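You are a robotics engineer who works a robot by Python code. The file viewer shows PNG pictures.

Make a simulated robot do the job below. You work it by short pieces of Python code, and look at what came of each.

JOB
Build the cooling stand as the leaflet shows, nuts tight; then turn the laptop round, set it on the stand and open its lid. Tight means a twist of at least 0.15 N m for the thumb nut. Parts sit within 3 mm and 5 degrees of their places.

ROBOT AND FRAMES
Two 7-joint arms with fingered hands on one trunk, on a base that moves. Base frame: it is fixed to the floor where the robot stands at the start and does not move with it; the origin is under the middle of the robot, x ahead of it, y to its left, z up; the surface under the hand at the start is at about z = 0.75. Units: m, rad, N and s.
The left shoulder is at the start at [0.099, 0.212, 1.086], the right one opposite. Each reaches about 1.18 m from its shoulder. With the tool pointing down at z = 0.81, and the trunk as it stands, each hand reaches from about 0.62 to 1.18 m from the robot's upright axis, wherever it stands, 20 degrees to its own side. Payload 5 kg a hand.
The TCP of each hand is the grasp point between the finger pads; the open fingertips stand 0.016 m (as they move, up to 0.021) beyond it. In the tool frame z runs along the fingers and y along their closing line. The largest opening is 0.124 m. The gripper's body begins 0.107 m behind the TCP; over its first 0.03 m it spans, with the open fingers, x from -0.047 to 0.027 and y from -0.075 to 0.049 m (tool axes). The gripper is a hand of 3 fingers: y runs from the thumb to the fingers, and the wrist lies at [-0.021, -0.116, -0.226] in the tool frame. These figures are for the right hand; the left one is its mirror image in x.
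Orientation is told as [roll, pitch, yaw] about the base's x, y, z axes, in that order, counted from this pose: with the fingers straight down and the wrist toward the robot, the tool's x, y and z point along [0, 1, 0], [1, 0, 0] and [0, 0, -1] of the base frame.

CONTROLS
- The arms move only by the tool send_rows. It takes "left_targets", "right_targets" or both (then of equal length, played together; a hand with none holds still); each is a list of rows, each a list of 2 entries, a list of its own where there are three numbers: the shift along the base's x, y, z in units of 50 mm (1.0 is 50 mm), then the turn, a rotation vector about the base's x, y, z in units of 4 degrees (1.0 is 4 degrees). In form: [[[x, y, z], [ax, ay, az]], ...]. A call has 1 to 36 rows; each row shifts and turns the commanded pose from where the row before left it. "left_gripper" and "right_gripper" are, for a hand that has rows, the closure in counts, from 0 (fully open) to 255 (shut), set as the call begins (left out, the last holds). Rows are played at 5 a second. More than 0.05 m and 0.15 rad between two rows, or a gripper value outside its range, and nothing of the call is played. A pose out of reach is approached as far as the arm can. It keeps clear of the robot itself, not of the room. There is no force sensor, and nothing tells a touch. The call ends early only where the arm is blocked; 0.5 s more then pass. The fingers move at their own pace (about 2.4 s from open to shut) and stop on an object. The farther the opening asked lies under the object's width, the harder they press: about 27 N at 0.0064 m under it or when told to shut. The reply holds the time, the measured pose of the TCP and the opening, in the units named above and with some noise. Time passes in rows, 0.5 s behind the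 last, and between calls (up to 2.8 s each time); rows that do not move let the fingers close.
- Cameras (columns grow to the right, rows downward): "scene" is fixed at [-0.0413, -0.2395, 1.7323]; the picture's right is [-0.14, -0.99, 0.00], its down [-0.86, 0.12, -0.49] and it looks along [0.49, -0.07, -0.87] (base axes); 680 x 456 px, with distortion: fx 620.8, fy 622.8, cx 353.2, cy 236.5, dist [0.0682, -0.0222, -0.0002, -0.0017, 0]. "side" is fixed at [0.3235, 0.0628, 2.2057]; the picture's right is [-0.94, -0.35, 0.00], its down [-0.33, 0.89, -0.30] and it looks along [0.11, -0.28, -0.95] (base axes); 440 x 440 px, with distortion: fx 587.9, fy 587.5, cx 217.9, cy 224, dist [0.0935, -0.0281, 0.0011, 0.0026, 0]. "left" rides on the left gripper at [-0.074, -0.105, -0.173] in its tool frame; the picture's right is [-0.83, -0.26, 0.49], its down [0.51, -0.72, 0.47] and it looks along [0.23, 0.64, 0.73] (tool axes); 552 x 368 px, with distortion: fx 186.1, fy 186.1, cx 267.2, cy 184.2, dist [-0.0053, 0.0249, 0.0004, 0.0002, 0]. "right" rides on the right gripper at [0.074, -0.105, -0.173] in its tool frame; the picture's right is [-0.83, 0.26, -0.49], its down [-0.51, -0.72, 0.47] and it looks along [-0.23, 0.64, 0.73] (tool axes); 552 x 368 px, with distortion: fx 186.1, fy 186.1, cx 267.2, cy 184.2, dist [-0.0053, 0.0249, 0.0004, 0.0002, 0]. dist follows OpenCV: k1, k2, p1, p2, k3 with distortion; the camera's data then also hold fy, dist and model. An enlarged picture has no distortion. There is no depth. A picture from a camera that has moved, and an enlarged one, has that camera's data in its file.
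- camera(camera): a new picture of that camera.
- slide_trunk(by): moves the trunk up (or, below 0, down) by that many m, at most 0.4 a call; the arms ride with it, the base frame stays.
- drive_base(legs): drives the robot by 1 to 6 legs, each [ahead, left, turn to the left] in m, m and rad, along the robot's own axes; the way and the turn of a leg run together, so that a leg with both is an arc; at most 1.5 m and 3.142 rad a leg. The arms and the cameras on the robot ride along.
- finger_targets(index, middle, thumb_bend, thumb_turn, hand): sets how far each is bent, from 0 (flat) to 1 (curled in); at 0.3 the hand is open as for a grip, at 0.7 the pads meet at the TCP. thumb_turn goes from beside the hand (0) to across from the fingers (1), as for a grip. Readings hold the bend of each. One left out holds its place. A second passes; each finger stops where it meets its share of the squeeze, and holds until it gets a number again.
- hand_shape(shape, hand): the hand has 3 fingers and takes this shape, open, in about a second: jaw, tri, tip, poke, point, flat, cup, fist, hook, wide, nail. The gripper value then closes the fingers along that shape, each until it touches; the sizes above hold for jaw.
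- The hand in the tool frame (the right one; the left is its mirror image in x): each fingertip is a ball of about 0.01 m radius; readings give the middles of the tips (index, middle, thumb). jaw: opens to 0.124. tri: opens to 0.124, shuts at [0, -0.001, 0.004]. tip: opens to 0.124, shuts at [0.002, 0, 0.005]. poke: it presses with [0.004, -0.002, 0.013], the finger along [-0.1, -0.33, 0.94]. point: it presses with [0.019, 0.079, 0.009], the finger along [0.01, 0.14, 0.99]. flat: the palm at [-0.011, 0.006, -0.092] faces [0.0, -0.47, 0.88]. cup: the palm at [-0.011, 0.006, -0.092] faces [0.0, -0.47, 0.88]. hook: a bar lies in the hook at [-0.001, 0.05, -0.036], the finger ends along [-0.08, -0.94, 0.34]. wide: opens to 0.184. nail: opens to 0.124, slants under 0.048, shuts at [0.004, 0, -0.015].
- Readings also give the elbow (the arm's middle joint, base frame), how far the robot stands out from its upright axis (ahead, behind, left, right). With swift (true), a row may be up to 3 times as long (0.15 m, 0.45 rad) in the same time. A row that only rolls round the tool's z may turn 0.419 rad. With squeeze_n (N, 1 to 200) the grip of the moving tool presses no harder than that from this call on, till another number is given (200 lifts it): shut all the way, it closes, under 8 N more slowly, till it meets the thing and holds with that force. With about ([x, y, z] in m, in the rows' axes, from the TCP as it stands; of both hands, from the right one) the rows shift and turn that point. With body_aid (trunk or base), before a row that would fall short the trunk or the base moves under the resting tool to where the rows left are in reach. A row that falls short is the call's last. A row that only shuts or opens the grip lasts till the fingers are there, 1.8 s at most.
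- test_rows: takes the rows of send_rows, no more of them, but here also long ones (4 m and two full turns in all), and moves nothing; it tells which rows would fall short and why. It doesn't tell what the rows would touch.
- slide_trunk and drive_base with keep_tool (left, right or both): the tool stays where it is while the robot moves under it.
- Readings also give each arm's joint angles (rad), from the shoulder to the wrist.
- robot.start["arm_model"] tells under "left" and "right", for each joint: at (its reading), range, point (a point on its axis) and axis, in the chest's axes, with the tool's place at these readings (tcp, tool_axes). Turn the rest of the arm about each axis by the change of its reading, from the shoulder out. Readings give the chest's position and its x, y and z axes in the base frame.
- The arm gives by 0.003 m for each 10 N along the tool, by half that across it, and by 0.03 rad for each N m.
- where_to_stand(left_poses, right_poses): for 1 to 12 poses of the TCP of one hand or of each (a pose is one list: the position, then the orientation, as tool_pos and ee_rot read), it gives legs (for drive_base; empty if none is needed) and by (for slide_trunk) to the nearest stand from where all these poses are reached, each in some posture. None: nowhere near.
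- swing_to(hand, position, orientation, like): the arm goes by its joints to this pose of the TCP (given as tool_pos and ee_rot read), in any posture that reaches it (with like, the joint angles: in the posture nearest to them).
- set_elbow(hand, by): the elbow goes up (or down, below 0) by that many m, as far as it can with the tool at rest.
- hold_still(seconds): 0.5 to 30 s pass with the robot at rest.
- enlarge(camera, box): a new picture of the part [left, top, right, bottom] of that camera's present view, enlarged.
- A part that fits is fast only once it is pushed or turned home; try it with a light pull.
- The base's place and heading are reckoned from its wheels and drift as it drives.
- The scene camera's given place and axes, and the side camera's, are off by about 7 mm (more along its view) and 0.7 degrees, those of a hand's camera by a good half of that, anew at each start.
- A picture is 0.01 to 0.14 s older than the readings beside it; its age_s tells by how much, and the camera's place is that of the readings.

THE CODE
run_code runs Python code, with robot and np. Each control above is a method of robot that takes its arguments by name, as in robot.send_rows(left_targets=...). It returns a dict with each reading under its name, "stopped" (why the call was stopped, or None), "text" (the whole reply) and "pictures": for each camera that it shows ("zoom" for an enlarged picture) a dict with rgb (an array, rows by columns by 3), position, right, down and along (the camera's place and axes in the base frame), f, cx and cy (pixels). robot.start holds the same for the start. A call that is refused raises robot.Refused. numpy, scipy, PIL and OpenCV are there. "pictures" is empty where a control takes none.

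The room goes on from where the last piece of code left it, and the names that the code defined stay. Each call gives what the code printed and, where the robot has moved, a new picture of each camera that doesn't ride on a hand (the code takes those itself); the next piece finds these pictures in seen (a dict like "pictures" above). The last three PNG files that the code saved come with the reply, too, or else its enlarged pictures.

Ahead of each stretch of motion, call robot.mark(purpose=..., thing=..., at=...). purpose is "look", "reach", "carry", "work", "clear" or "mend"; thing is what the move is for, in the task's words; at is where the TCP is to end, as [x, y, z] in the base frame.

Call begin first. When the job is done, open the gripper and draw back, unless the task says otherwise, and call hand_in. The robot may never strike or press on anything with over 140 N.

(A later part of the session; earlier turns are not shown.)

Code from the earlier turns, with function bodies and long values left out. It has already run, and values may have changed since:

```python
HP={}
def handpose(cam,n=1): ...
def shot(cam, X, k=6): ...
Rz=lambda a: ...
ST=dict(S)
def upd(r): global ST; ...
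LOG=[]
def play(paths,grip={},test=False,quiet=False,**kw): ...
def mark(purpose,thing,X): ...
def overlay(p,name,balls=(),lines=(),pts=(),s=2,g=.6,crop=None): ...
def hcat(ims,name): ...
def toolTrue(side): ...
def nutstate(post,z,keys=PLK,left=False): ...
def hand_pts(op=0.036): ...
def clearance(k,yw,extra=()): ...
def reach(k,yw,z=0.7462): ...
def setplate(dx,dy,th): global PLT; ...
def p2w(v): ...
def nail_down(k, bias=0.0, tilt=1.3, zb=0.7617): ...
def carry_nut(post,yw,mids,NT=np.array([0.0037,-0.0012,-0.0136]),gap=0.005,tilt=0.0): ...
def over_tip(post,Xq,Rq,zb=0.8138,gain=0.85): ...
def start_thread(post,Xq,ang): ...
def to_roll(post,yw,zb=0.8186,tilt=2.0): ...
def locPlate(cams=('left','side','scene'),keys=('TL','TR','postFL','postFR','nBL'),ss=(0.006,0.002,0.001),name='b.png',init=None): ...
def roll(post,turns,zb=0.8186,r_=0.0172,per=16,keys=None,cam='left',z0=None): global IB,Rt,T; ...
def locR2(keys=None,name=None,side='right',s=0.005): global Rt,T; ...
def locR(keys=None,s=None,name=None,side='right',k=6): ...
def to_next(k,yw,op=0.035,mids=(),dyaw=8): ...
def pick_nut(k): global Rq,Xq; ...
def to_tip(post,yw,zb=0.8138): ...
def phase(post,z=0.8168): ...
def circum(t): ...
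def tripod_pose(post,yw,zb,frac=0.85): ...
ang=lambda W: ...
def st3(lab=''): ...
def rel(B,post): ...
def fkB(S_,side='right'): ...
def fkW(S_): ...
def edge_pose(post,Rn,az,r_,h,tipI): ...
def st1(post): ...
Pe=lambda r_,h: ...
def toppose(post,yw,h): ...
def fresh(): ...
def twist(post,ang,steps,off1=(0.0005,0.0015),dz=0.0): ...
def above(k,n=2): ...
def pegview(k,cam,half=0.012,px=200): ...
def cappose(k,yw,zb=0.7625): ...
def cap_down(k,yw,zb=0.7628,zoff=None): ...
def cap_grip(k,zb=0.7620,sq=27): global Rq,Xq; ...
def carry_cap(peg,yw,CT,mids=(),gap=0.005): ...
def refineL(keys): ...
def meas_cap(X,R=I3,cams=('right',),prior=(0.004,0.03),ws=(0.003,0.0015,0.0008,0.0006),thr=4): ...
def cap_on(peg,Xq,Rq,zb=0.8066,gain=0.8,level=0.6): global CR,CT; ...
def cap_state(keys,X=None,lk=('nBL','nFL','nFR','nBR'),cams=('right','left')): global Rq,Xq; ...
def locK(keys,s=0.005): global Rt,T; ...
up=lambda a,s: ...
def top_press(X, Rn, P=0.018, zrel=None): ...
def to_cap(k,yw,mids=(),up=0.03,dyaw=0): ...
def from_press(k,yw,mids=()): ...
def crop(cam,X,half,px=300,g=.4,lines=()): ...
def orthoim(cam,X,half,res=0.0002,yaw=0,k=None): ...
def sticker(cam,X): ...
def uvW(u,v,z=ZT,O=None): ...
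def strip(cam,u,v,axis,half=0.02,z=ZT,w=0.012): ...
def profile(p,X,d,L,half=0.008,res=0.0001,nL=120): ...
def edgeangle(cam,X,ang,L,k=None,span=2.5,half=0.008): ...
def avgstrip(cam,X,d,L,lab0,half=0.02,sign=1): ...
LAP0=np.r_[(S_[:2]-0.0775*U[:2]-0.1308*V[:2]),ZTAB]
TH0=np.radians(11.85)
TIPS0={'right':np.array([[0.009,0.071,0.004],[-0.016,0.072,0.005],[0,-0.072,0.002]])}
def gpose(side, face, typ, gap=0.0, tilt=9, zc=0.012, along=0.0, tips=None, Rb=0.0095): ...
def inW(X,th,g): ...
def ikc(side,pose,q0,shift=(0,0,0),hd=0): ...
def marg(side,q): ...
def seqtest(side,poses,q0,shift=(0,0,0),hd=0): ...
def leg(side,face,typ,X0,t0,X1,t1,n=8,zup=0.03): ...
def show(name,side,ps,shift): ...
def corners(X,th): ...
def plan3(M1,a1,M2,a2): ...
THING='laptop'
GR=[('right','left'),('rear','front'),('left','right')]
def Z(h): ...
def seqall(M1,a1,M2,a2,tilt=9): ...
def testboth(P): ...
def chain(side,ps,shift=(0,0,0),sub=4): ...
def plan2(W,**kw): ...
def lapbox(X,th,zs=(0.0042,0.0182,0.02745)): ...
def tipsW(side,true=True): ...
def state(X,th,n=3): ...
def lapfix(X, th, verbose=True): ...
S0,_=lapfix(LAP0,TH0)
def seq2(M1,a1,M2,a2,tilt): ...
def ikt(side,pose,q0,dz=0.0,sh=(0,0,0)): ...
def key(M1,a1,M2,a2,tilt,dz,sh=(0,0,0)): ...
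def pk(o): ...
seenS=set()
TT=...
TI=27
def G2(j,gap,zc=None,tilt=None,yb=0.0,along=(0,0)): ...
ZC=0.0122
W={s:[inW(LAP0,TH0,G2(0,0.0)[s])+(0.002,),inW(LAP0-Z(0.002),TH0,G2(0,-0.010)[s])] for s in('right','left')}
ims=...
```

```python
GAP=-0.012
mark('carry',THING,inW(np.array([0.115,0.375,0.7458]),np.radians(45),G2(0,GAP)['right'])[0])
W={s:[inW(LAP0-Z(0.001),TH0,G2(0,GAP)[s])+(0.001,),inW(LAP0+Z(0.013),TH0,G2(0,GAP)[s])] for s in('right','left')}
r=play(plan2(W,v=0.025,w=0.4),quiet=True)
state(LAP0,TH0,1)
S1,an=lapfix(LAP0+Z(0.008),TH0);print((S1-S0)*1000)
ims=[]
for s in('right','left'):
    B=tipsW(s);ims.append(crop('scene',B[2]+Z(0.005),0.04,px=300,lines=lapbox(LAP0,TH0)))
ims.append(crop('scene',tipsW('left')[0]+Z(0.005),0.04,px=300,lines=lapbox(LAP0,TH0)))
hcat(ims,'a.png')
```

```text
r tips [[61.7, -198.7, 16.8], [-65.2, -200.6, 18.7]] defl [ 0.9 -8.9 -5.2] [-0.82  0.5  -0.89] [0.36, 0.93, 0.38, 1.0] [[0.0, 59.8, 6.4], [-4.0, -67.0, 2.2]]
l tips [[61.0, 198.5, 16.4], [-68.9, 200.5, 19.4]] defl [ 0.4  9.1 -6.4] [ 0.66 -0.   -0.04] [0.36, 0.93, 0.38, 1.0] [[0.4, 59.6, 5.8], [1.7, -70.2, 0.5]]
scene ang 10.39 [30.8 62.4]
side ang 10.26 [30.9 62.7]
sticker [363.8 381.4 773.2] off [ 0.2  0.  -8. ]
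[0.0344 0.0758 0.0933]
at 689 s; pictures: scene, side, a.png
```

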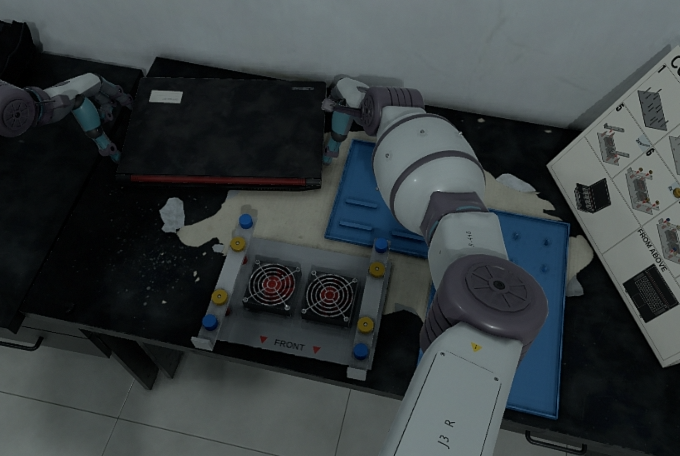

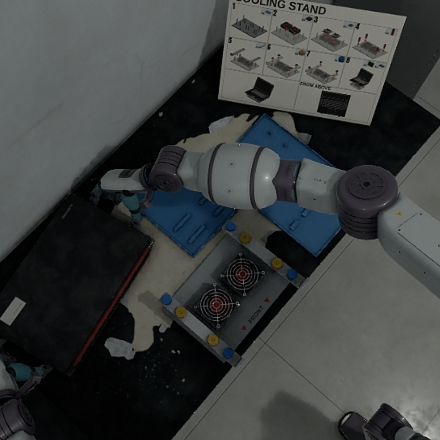

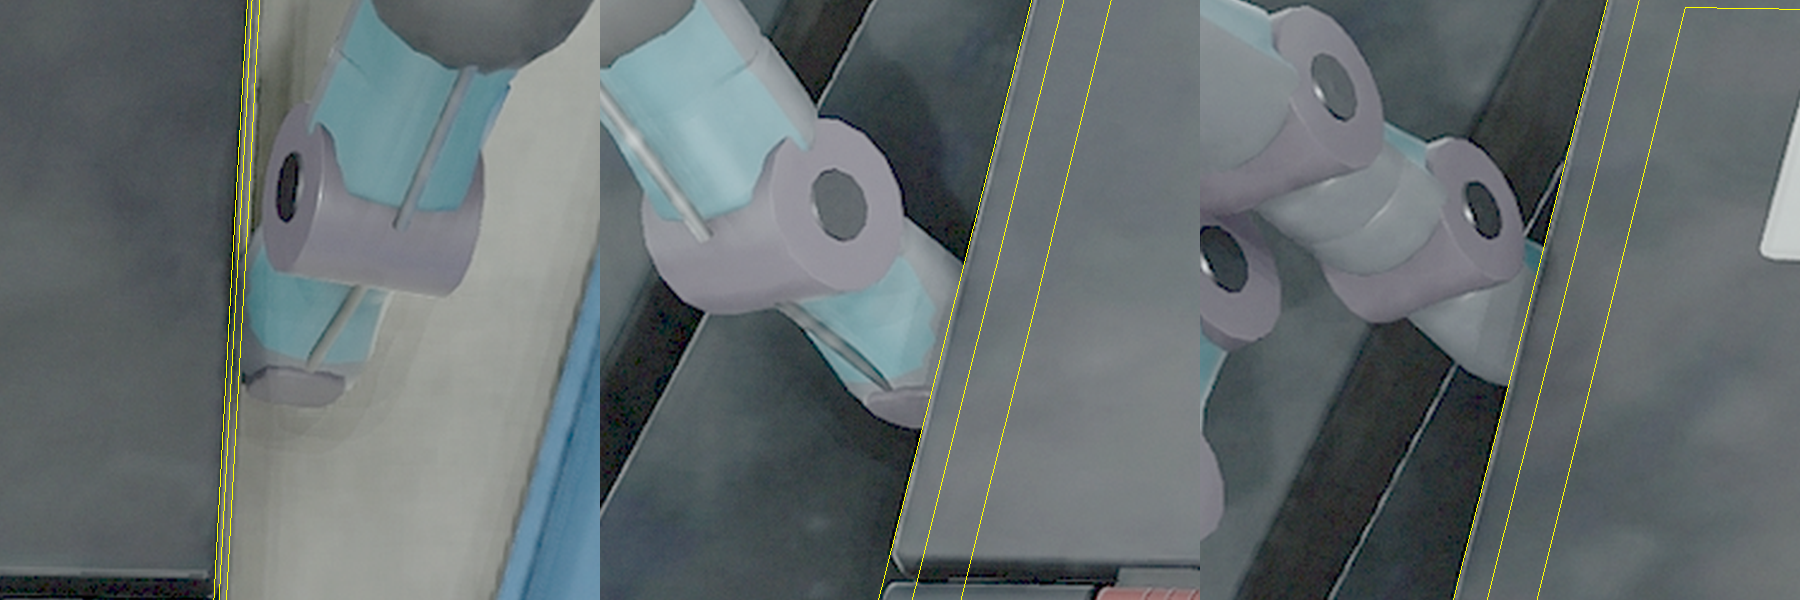

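```python
out=[]
for c_,S_ in LOG:
    for s in('right','left'):
        if s in c_:
            e=np.array(S_[s+'_tool_pos'])-c_[s][0]
            if np.linalg.norm(e)>0.009 or S_['stopped']: out.append((S_['time_s'],s,(e*1000).round(1).tolist(),S_['stopped'],S_['chest position'],S_['chest axes'][0][2]))
for o in out[-45:]: print(o)
print([ (S_['time_s'],S_['chest position'],S_['chest axes'][0][2]) for c_,S_ in LOG[-9:]])
```

```text
(454.3, 'right', [-0.8, -1.3, 12.4], None, [-0.1191, 0.0456, 1.2918], -0.3883)
(463.8, 'right', [-1.3, 1.7, 10.0], None, [-0.1185, 0.0443, 1.292], -0.3904)
(475.4, 'right', [-2.2, 4.0, 17.2], None, [-0.1202, 0.0465, 1.2889], -0.3926)
(477.4, 'right', [-0.1, 7.3, 16.5], None, [-0.1194, 0.0465, 1.2914], -0.3895)
(495.0, 'right', [0.6, 3.3, 17.2], None, [-0.1202, 0.0469, 1.292], -0.389)
(496.7, 'right', [-0.4, 1.3, 16.8], None, [-0.1195, 0.0464, 1.2914], -0.3911)
(502.0, 'right', [-0.7, 0.3, 15.0], None, [-0.119, 0.0458, 1.2917], -0.3902)
(503.3, 'right', [1.5, 2.5, 15.5], None, [-0.1191, 0.0467, 1.2918], -0.3897)
(504.7, 'right', [0.7, 1.4, 13.3], None, [-0.1183, 0.0452, 1.2918], -0.3909)
(506.6, 'right', [-0.5, 0.9, 12.5], None, [-0.1189, 0.0449, 1.2912], -0.3888)
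(576.9, 'right', [-0.9, 5.1, 17.2], None, [-0.1221, 0.0453, 1.2921], -0.3883)
(579.0, 'right', [0.9, 4.3, 17.0], None, [-0.1197, 0.0464, 1.2915], -0.3905)
(583.8, 'right', [-0.7, 4.9, 16.8], None, [-0.1192, 0.0443, 1.2909], -0.3896)
(584.4, 'right', [-5.5, 5.1, 17.5], None, [-0.1214, 0.0468, 1.2918], -0.3891)
(585.1, 'right', [-7.4, 6.4, 16.5], None, [-0.1217, 0.0466, 1.2918], -0.3887)
(587.2, 'right', [-0.5, -1.9, 15.6], None, [-0.1197, 0.045, 1.2913], -0.3894)
(601.5, 'right', [-1.9, -0.6, 9.9], None, [-0.1181, 0.0448, 1.2914], -0.3909)
(608.5, 'right', [-0.9, 2.3, 20.9], None, [-0.1199, 0.0448, 1.2913], -0.3872)
(631.5, 'right', [-1.4, 0.2, 19.2], None, [-0.1219, 0.0448, 1.2916], -0.3876)
(649.0, 'right', [-1.1, 1.0, 17.9], None, [-0.1204, 0.0441, 1.2923], -0.3893)
(664.3, 'right', [-1.1, 3.2, 17.9], None, [-0.1204, 0.0478, 1.2927], -0.3873)
(675.7, 'right', [-2.1, -10.4, -5.7], None, [-0.1151, 0.0438, 1.2911], -0.3941)
(675.7, 'left', [1.0, 7.6, -5.2], None, [-0.1151, 0.0438, 1.2911], -0.3941)
(688.2, 'right', [-0.6, -8.5, -4.2], None, [-0.1156, 0.0439, 1.2916], -0.3944)
(688.2, 'left', [0.8, 8.5, -5.6], None, [-0.1156, 0.0439, 1.2916], -0.3944)
[(665.6, [-0.1167, 0.0446, 1.2915], -0.3907), (671.4, [-0.1166, 0.0436, 1.2919], -0.392), (673.5, [-0.1168, 0.0434, 1.2918], -0.392), (674.4, [-0.1171, 0.0436, 1.2918], -0.3918), (675.7, [-0.1151, 0.0438, 1.2911], -0.3941), (680.0, [-0.1155, 0.0448, 1.2912], -0.3931), (680.9, [-0.1154, 0.0448, 1.2912], -0.3932), (684.6, [-0.1183, 0.0428, 1.2909], -0.3912), (688.2, [-0.1156, 0.0439, 1.2916], -0.3944)]
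at 689 s; pictures: none, as the robot has not moved
```

```python
ZC=0.0115
mark('mend',THING,inW(LAP0,TH0,G2(0,-0.02)['right'])[0])
W={s:[inW(LAP0+Z(0.006),TH0,G2(0,-0.003)[s])+(0.002,),inW(LAP0+Z(0.002),TH0,G2(0,0.003)[s])+(0.002,),inW(LAP0,TH0,G2(0,0.003)[s])] for s in('right','left')}
r=play(plan2(W,v=0.03,w=0.4),quiet=True)
state(LAP0,TH0,1)
W={s:[inW(LAP0-Z(0.0005),TH0,G2(0,0.0)[s])+(0.002,),inW(LAP0-Z(0.003),TH0,G2(0,-0.020)[s])] for s in('right','left')}
r=play(plan2(W,v=0.03,w=0.4),quiet=True)
state(LAP0,TH0,1);print(ST['chest axes'][0][2])
ims=[]
for s in('right','left'):
    B=tipsW(s);ims+= [crop(s,B[2],0.04,px=230),crop(s,B[0],0.04,px=230)]
hcat(ims,'b.png')
```

```text
r tips [[62.2, -199.7, 11.6], [-62.4, -199.1, 13.4]] defl [2.4 0.4 0.9] [-0.12  0.02 -0.21] [0.37, 0.93, 0.37, 0.97] [[4.4, 58.7, 6.5], [4.4, -65.9, 3.2]]
l tips [[59.0, 201.4, 10.3], [-68.8, 202.9, 15.0]] defl [-0.7  1.8  0.6] [-0.09 -0.23 -0.25] [0.36, 0.93, 0.38, 0.97] [[-3.8, 58.6, 7.6], [-4.4, -69.1, 0.8]]
r tips [[67.0, -199.3, 10.9], [-64.7, -200.0, 12.8]] defl [ -0.8 -13.2   6.3] [-0.76  1.17 -0.29] [0.31, 0.93, 0.38, 1.0] [[-4.3, 66.9, 4.2], [-6.8, -64.7, 2.4]]
l tips [[62.3, 198.6, 11.1], [-67.5, 201.0, 15.1]] defl [-0.7 15.   6.7] [0.51 0.67 0.13] [0.35, 0.93, 0.38, 1.0] [[2.6, 62.1, 5.8], [4.8, -67.7, 0.6]]
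-0.3905
at 694 s; pictures: scene, side, b.png
```

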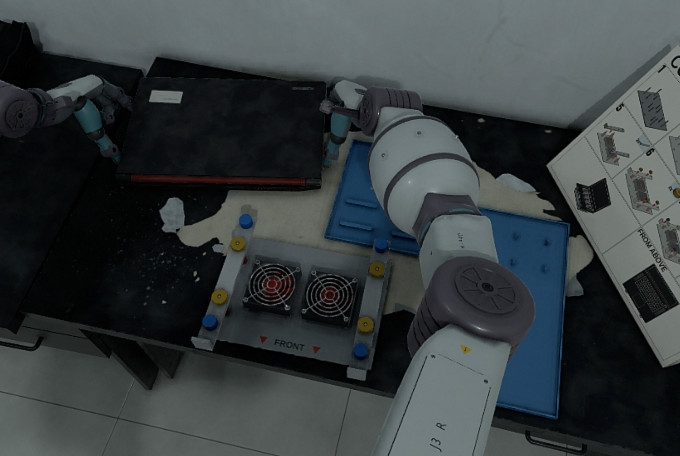

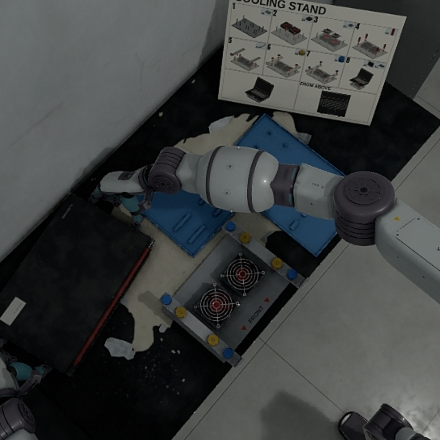

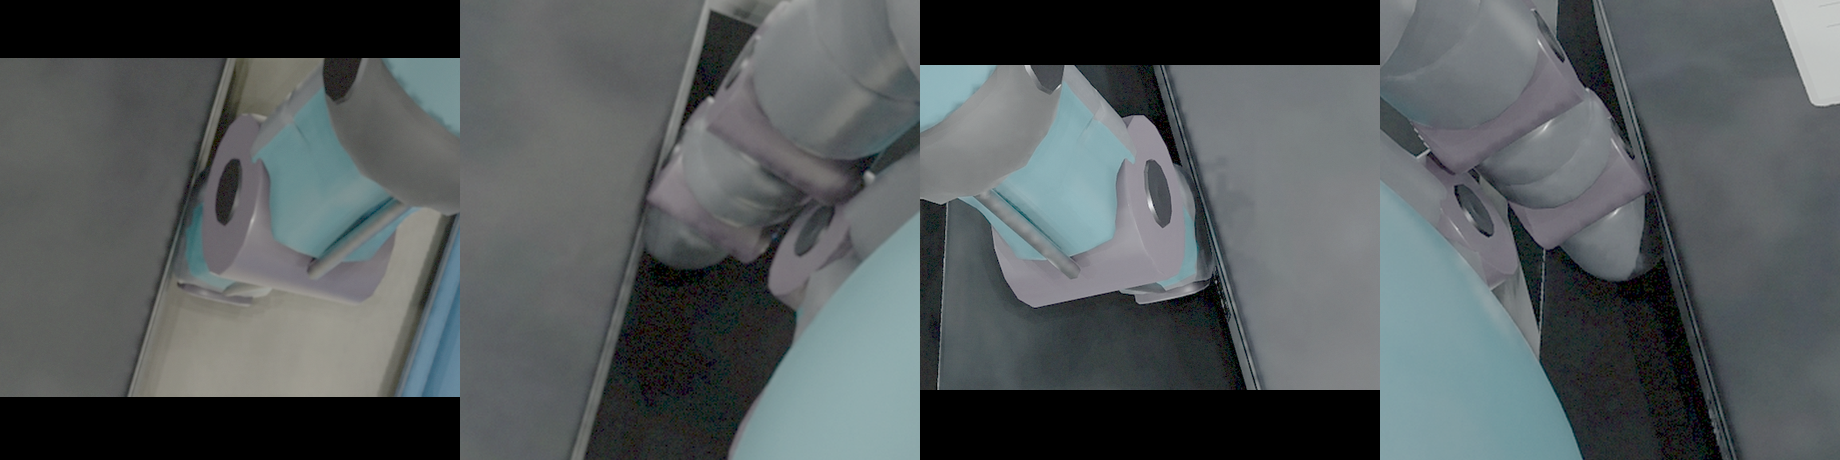

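```python
GAP=-0.021
mark('carry',THING,inW(np.array([0.115,0.375,0.7458]),np.radians(45),G2(0,GAP)['right'])[0])
W={s:[inW(LAP0+Z(0.014),TH0,G2(0,GAP)[s])] for s in('right','left')}
r=play(plan2(W,v=0.025,w=0.4),quiet=True)
state(LAP0,TH0,1);print(ST['chest axes'][0][2])
S1,an=lapfix(LAP0+Z(0.005),TH0);print((S1-S0)*1000)
ims=[]
for s in('right','left'):
    ims.append(crop('scene',LAP0+Rz(TH0)@[-0.09,0.2*(1 if s=='left' else -1),0.02],0.05,px=300,lines=lapbox(LAP0,TH0)))
ims.append(crop('scene',LAP0+Rz(TH0)@[0.09,0.2,0.02],0.05,px=300,lines=lapbox(LAP0,TH0)))
hcat(ims,'a.png')
ims=[]
for s in('right','left'):
    B=tipsW(s);ims+= [crop(s,B[2],0.04,px=230),crop(s,B[0],0.04,px=230)]
hcat(ims,'b.png')
```

```text
r tips [[75.9, -197.5, 19.9], [-62.2, -197.9, 17.4]] defl [  3.  -13.6  -5.9] [-1.    0.55 -1.58] [0.29, 0.93, 0.38, 1.0] [[-0.1, 72.0, 2.3], [-6.5, -66.0, 2.0]]
l tips [[64.6, 198.5, 17.7], [-64.9, 200.7, 16.1]] defl [ 1.2 15.8 -6.6] [1.08 0.35 1.45] [0.35, 0.93, 0.38, 1.0] [[0.3, 62.4, 4.2], [7.1, -66.9, 2.1]]
-0.3935
scene ang 9.91 [31.8 63. ]
side ang 10.96 [31.2 62.5]
sticker [367.9 382.  778.5] off [ 4.3 -0.3  0.2]
[4.1331 0.6439 5.3273]
at 697 s; pictures: scene, side, a.png, b.png
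```

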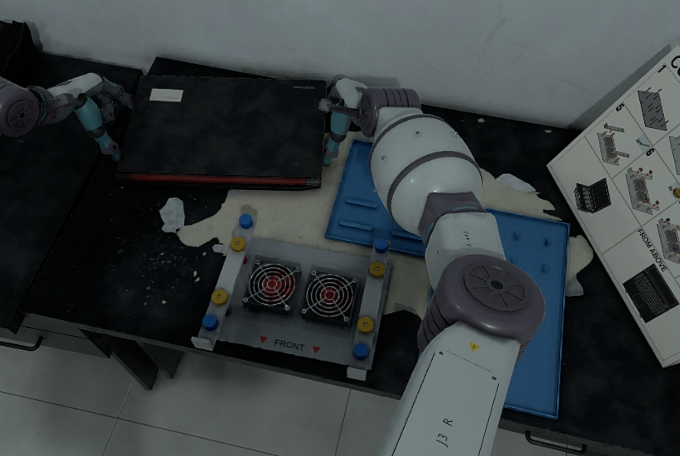

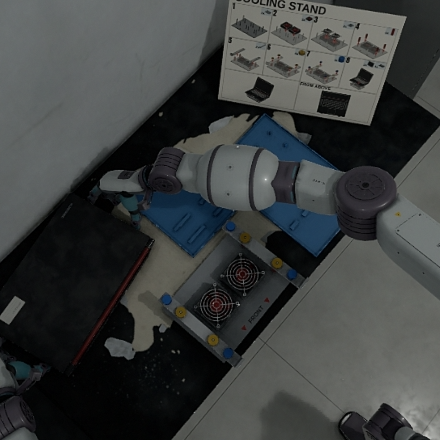

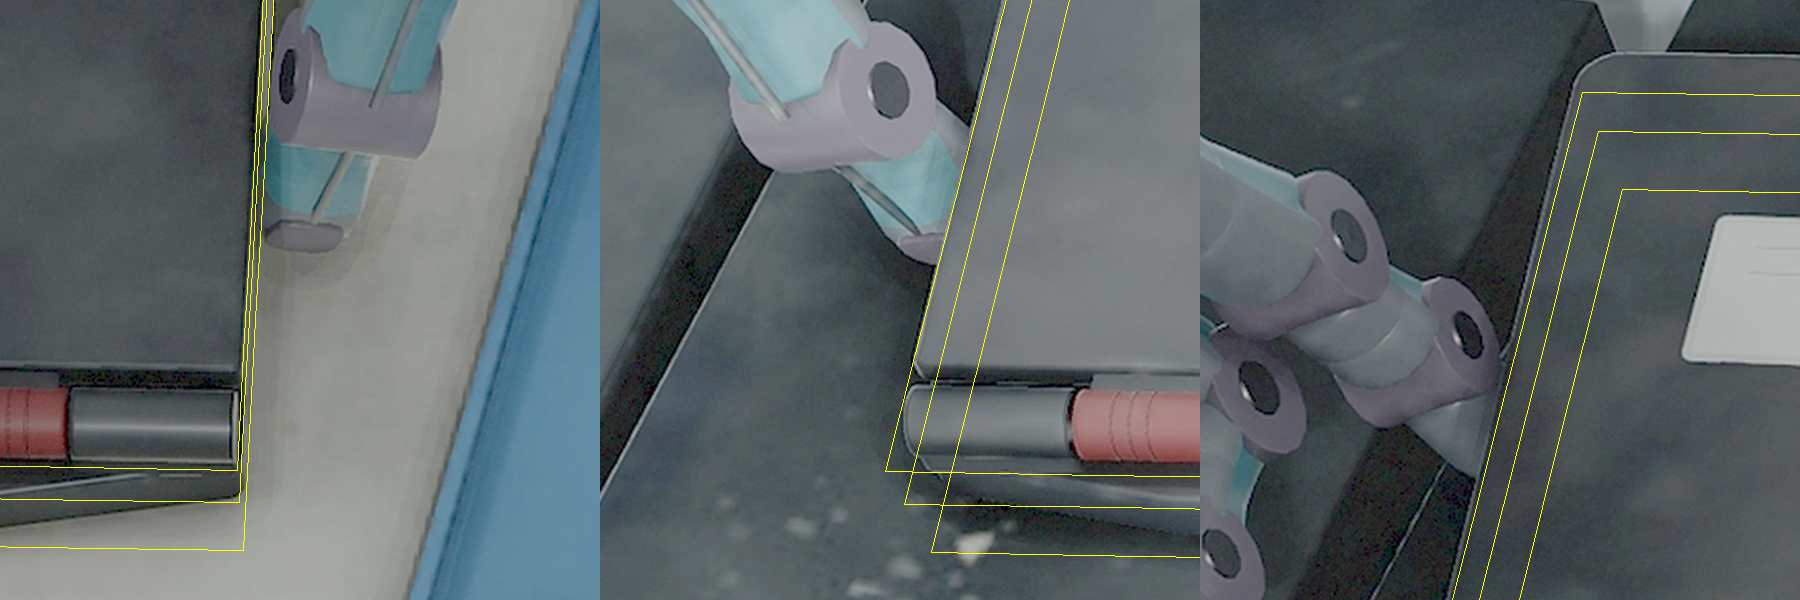

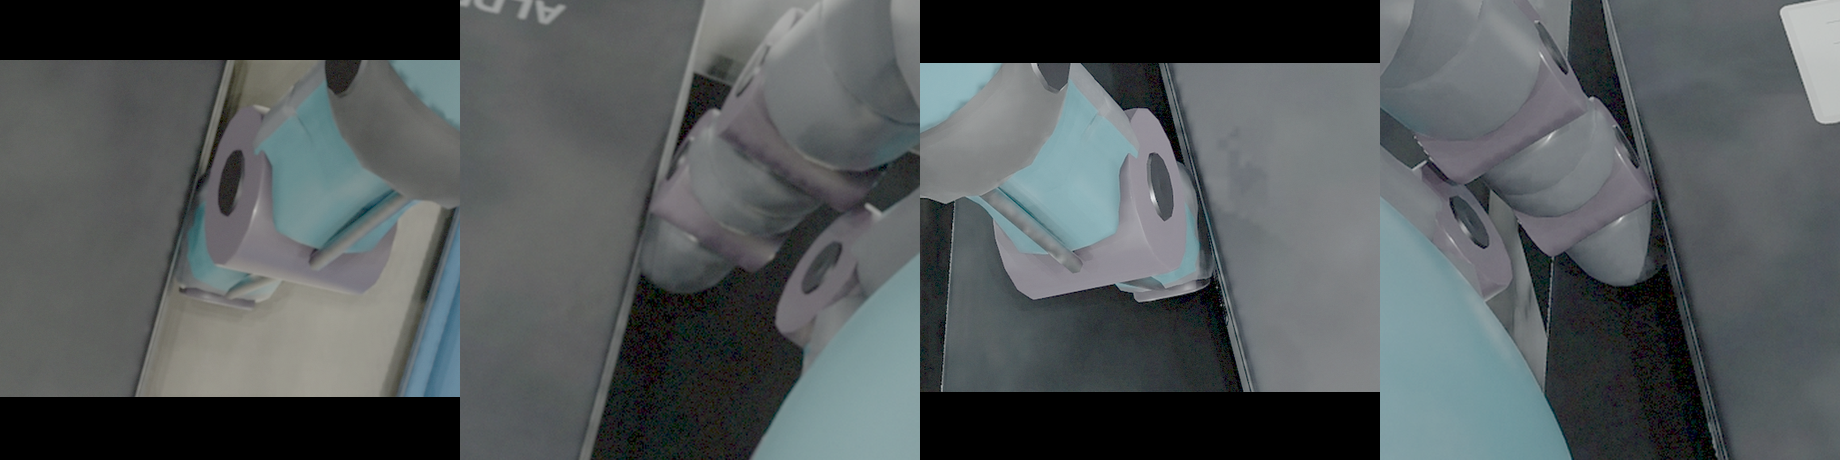

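```python
W={s:[inW(LAP0+Z(0.026),TH0,G2(0,GAP)[s])] for s in('right','left')}
r=play(plan2(W,v=0.03,w=0.4),quiet=True)
state(LAP0,TH0,1);print(ST['chest axes'][0][2])
S1,an=lapfix(LAP0+[0.004,0,0.017],TH0);print((S1-S0)*1000)
ims=[];Xl=LAP0+[0.004,0.001,0.017]
for s in('right','left'):
    ims.append(crop('scene',Xl+Rz(TH0)@[-0.09,0.2*(1 if s=='left' else -1),0.02],0.05,px=300,lines=lapbox(Xl,TH0)))
ims.append(crop('scene',Xl+Rz(TH0)@[0.09,0.2,0.02],0.05,px=300,lines=lapbox(Xl,TH0)))
hcat(ims,'a.png')
ims=[]
for s in('right','left'):
    B=tipsW(s);ims+= [crop(s,B[2],0.04,px=230),crop(s,B[0],0.04,px=230)]
hcat(ims,'b.png')
```

```text
r tips [[68.3, -200.0, 27.2], [-63.1, -199.2, 27.0]] defl [  3.6 -16.9  -8.3] [-1.24  0.53 -2.25] [0.34, 0.93, 0.37, 1.0] [[-0.1, 63.7, 5.0], [-5.5, -67.5, 2.5]]
l tips [[61.8, 198.8, 26.2], [-66.2, 202.5, 26.2]] defl [-0.  17.8 -8.8] [1.33 0.64 1.53] [0.36, 0.93, 0.38, 1.0] [[-0.9, 60.8, 5.8], [7.1, -66.9, 2.1]]
-0.3933
scene ang 8.94 [32.7 62.6]
side ang 9.96 [31.5 62.5]
sticker [363.7 380.7 785. ] off [-4.   0.2 -5.2]
[-0.077  -0.6387 11.8903]
at 703 s; pictures: scene, side, a.png, b.png
```

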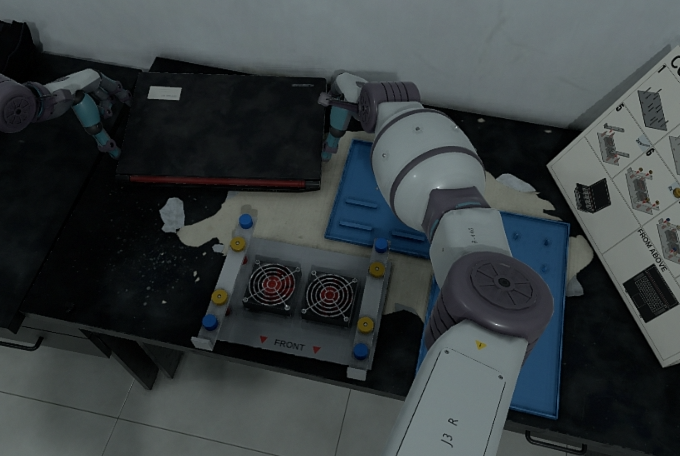

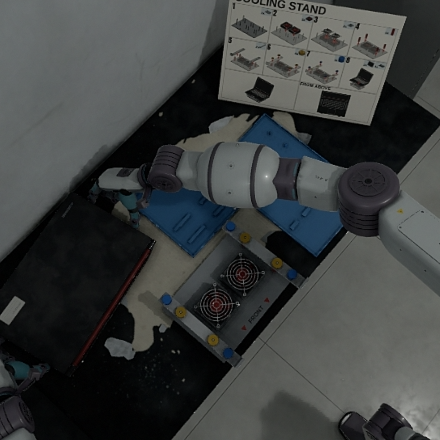

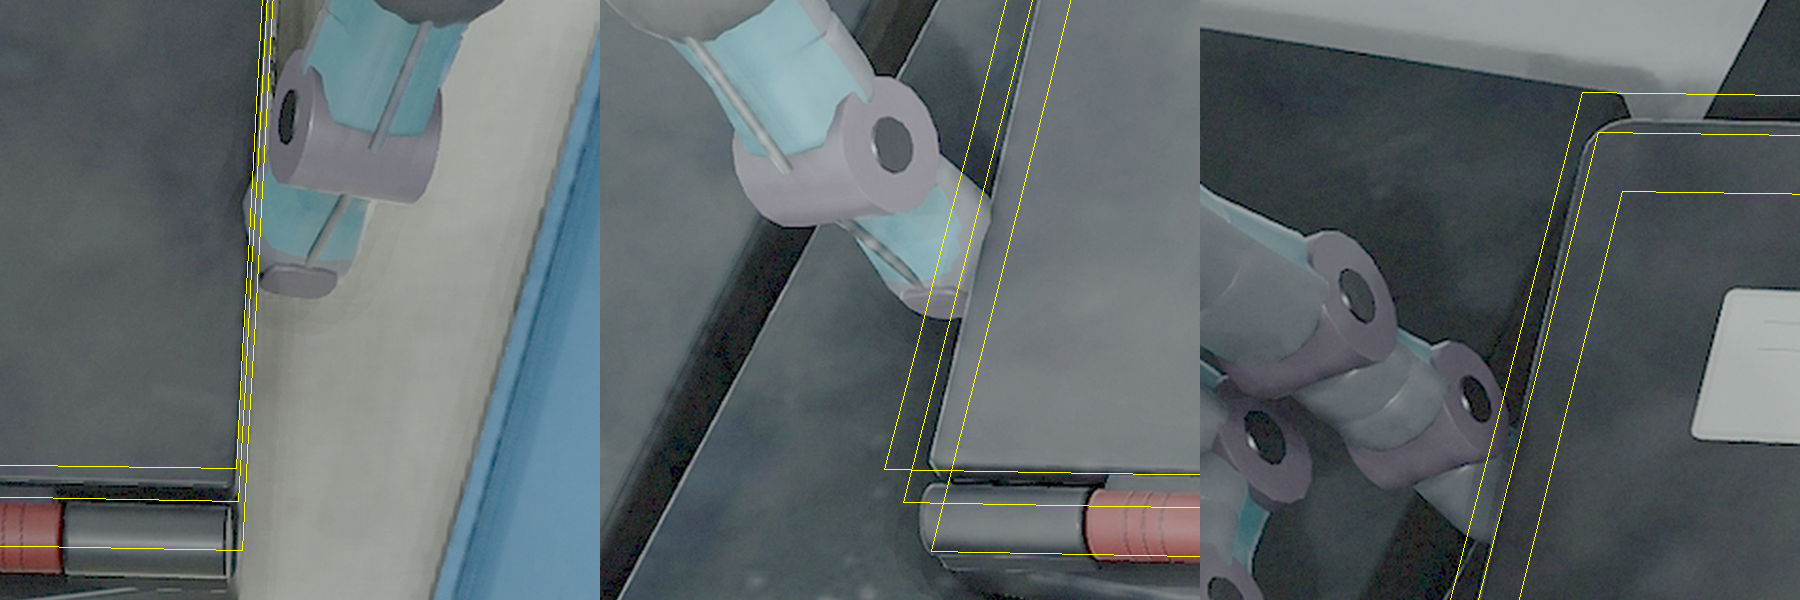

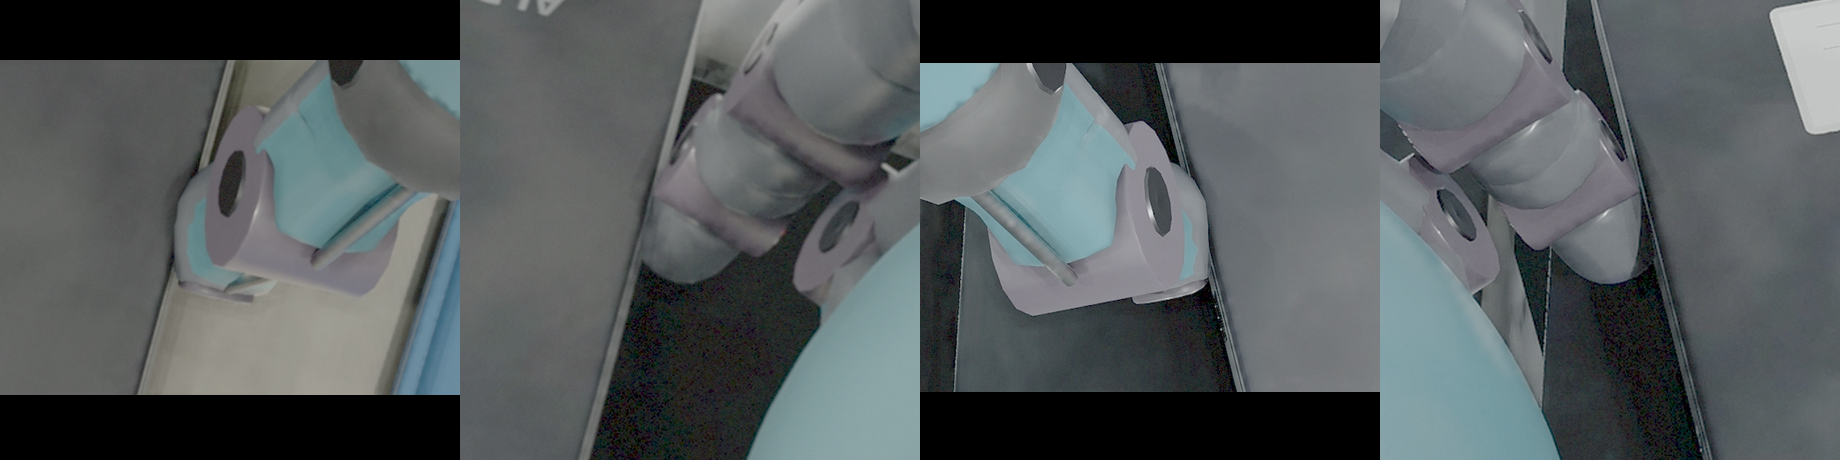

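```python
mark('mend',THING,inW(LAP0+Z(0.004),TH0,G2(0,0.012)['right'])[0])
W={s:[inW(LAP0+Z(0.004),TH0,G2(0,-0.018)[s])+(0.003,),inW(LAP0+Z(0.003),TH0,G2(0,0.0)[s])+(0.003,),inW(LAP0+Z(0.004),TH0,G2(0,0.014)[s])] for s in('right','left')}
r=play(plan2(W,v=0.035,w=0.4),quiet=True)
state(LAP0,TH0,1);print(ST['chest axes'][0][2])
S1,an=lapfix(LAP0,TH0);print((S1-S0)*1000)
```

```text
r tips [[71.6, -213.5, 14.1], [-70.6, -212.6, 14.0]] defl [ 1.3  2.2 -1.8] [-0.05  0.03 -0.15] [0.31, 0.93, 0.33, 0.97] [[0.9, 69.3, 3.4], [0.3, -72.9, 1.8]]
l tips [[69.4, 219.2, 13.5], [-73.7, 217.8, 13.2]] defl [-1.9  2.4 -2.4] [-0.15 -0.09 -0.08] [0.3, 0.93, 0.3, 0.97] [[0.4, 70.3, 2.9], [0.1, -72.8, 1.7]]
-0.3909
scene ang 9.62 [31.1 63. ]
side ang 9.53 [31.1 63. ]
sticker [365.7 381.1 773.1] off [ 1.9 -0.7 -0.1]
[ 1.898  -0.2369  0.0012]
at 706 s; pictures: scene, side, 3763_zoom.png, 3764_zoom.png
```

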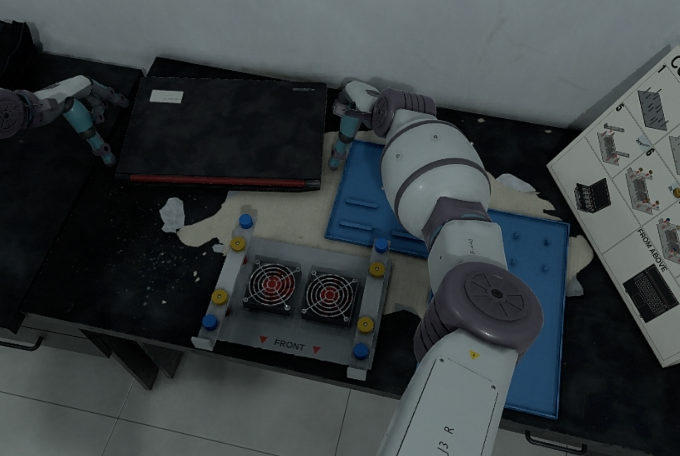

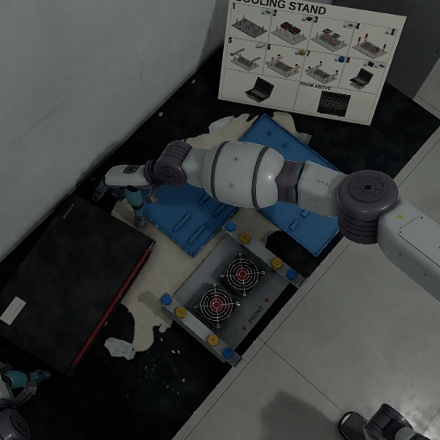

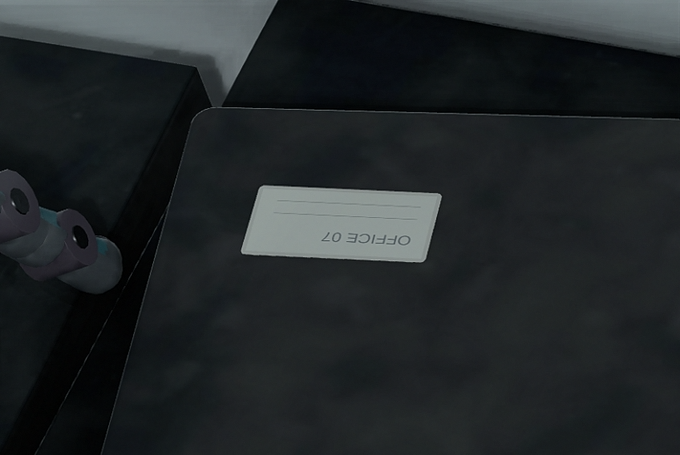

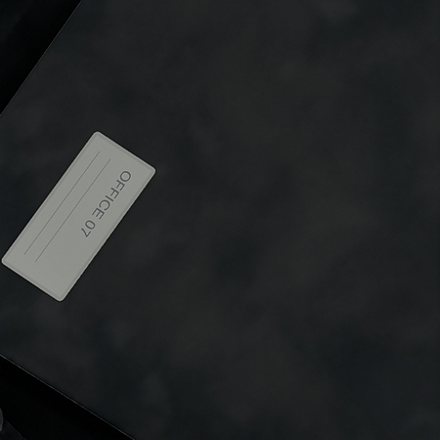

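```python
def lappose(X,th,verbose=True):
    # flat-lying laptop from the sticker
    for it in range(2):
        S,an=lapfix(X,th,verbose=False)
        a=np.radians(np.mean(an)+1.51);a+=np.pi*np.round((th-a)/np.pi)
        th=a;X=np.r_[(S-Rz(th)@[0.0775,0.1308,0])[:2],X[2]]
    if verbose: print('laptop',(X*1000).round(1),'%.2f'%np.degrees(th),'sticker z %.1f'%(S[2]*1000),np.round(an,2))
    return X,th
LX,LT=lappose(LAP0,np.radians(11.1))
TLD={'right':np.array([[0.0,0.066,0.0045],[0,0,0],[-0.0062,-0.067,0.002]]),'left':np.array([[0.0,0.066,0.0045],[0,0,0],[0.0062,-0.067,0.002]])}
TI=25
def GS(j,sq,zc=0.0105,tilt=None,along=(0,0)):
    out={}
    for i,s in enumerate(('right','left')):
        tl=TI if tilt is None else (tilt if np.isscalar(tilt) else tilt[i])
        out[s]=gpose(s,GR[j][i],'index',gap=-(sq if np.isscalar(sq) else sq[i]),zc=zc,tilt=tl,tips=TLD[s],along=along[i],Rb=0.0082)
    return out
ZC=0.0105
mark('reach',THING,inW(LX,LT,GS(0,0.019)['right'])[0])
W={s:[inW(LX,LT,G2(0,0.005)[s])+(0.003,),inW(LX,LT,G2(0,-0.001)[s])+(0.001,),inW(LX-Z(0.001),LT,GS(0,0.019)[s])] for s in('right','left')}
r=play(plan2(W,v=0.03,w=0.4),quiet=True)
state(LX,LT,1);print(ST['chest axes'][0][2])
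ims=[]
for s in('right','left'):
    B=tipsW(s);ims+= [crop(s,B[2],0.04,px=230),crop(s,B[0],0.04,px=230)]
hcat(ims,'b.png')
```

```text
laptop [314.7 237.9 745.8] 11.08 sticker z 773.1 [9.59 9.55]
r tips [[69.5, -198.6, 11.1], [-72.7, -200.1, 11.2]] defl [ -0.3 -15.9   1.2] [-0.63  0.47  0.28] [0.3, 0.93, 0.33, 1.0] [[-1.4, 69.3, 2.8], [-9.2, -72.7, 0.8]]
l tips [[68.7, 198.3, 10.8], [-74.4, 200.2, 10.8]] defl [-1.9 15.7  1.1] [ 0.49  0.23 -0.8 ] [0.3, 0.93, 0.3, 1.0] [[2.1, 70.2, 3.0], [9.0, -72.8, 0.9]]
-0.3917
at 711 s; pictures: scene, side, b.png
```

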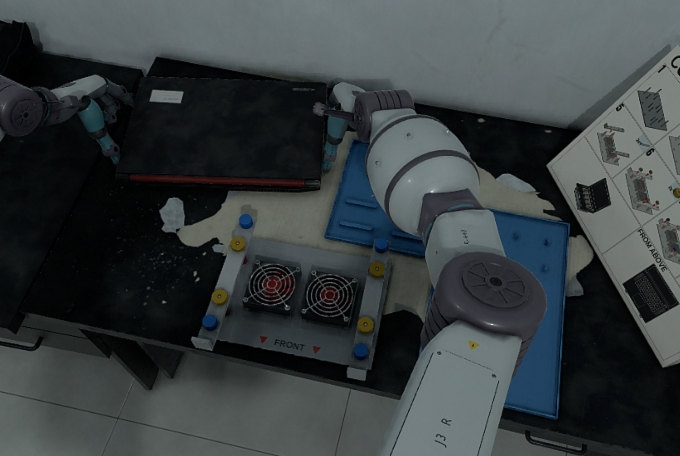

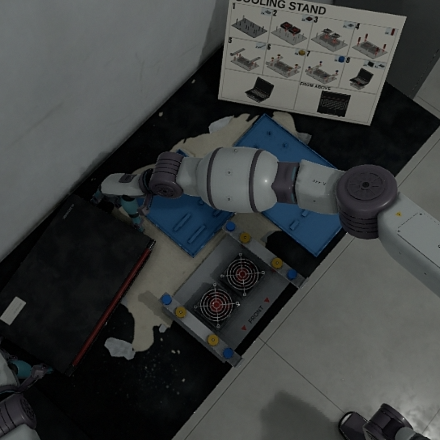

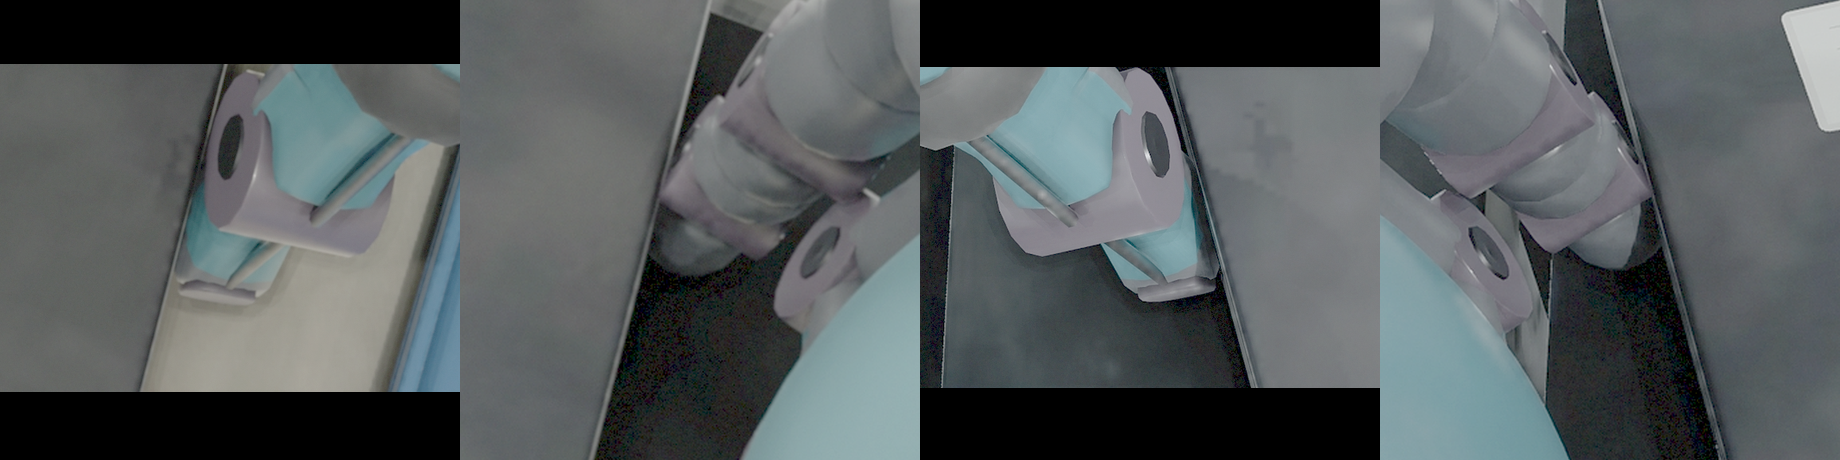

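```python
SQ=0.021
mark('carry',THING,inW(np.array([0.115,0.375,0.7458]),np.radians(45),GS(0,SQ)['right'])[0])
W={s:[inW(LX+Z(0.002),LT,GS(0,SQ)[s])+(0.002,),inW(LX+Z(0.018),LT,GS(0,SQ)[s])] for s in('right','left')}
r=play(plan2(W,v=0.03,w=0.4),quiet=True)
state(LX,LT,1);print(ST['chest axes'][0][2],r['stopped'])
S1,an=lapfix(LX+Z(0.008),LT)
def lapviews(Xl,LT):
    ims=[]
    for s in('right','left'):
        ims.append(crop('scene',Xl+Rz(LT)@[-0.09,0.2*(1 if s=='left' else -1),0.02],0.05,px=300,lines=lapbox(Xl,LT)))
    ims.append(crop('scene',Xl+Rz(LT)@[0.09,0.2,0.02],0.05,px=300,lines=lapbox(Xl,LT)))
    hcat(ims,'a.png')
def fingerviews():
    ims=[]
    for s in('right','left'):
        if s not in HP: handpose(s)
        B=tipsW(s);ims+= [crop(s,B[2],0.04,px=230),crop(s,B[0],0.04,px=230)]
    hcat(ims,'b.png')
lapviews(LX+Z(0.008),LT);fingerviews()
```

```text
r tips [[74.0, -197.3, 19.9], [-69.9, -197.7, 20.2]] defl [  0.8 -18.4  -9.3] [-1.1   0.46  0.47] [0.3, 0.93, 0.3, 1.0] [[0.2, 72.7, 3.2], [-6.1, -71.1, 1.6]]
l tips [[74.9, 200.1, 22.2], [-69.0, 202.2, 20.2]] defl [ 1.3 20.4 -8.2] [ 0.93  0.46 -0.25] [0.3, 0.93, 0.34, 1.0] [[-0.3, 73.1, 1.9], [9.1, -70.6, 1.5]]
-0.3949 None
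scene ang 9.67 [31.3 62.9]
side ang 11.31 [30.8 62.1]
sticker [367.6 382.6 782.4] off [2.2 1.1 1.1]
at 715 s; pictures: scene, side, a.png, b.png
```

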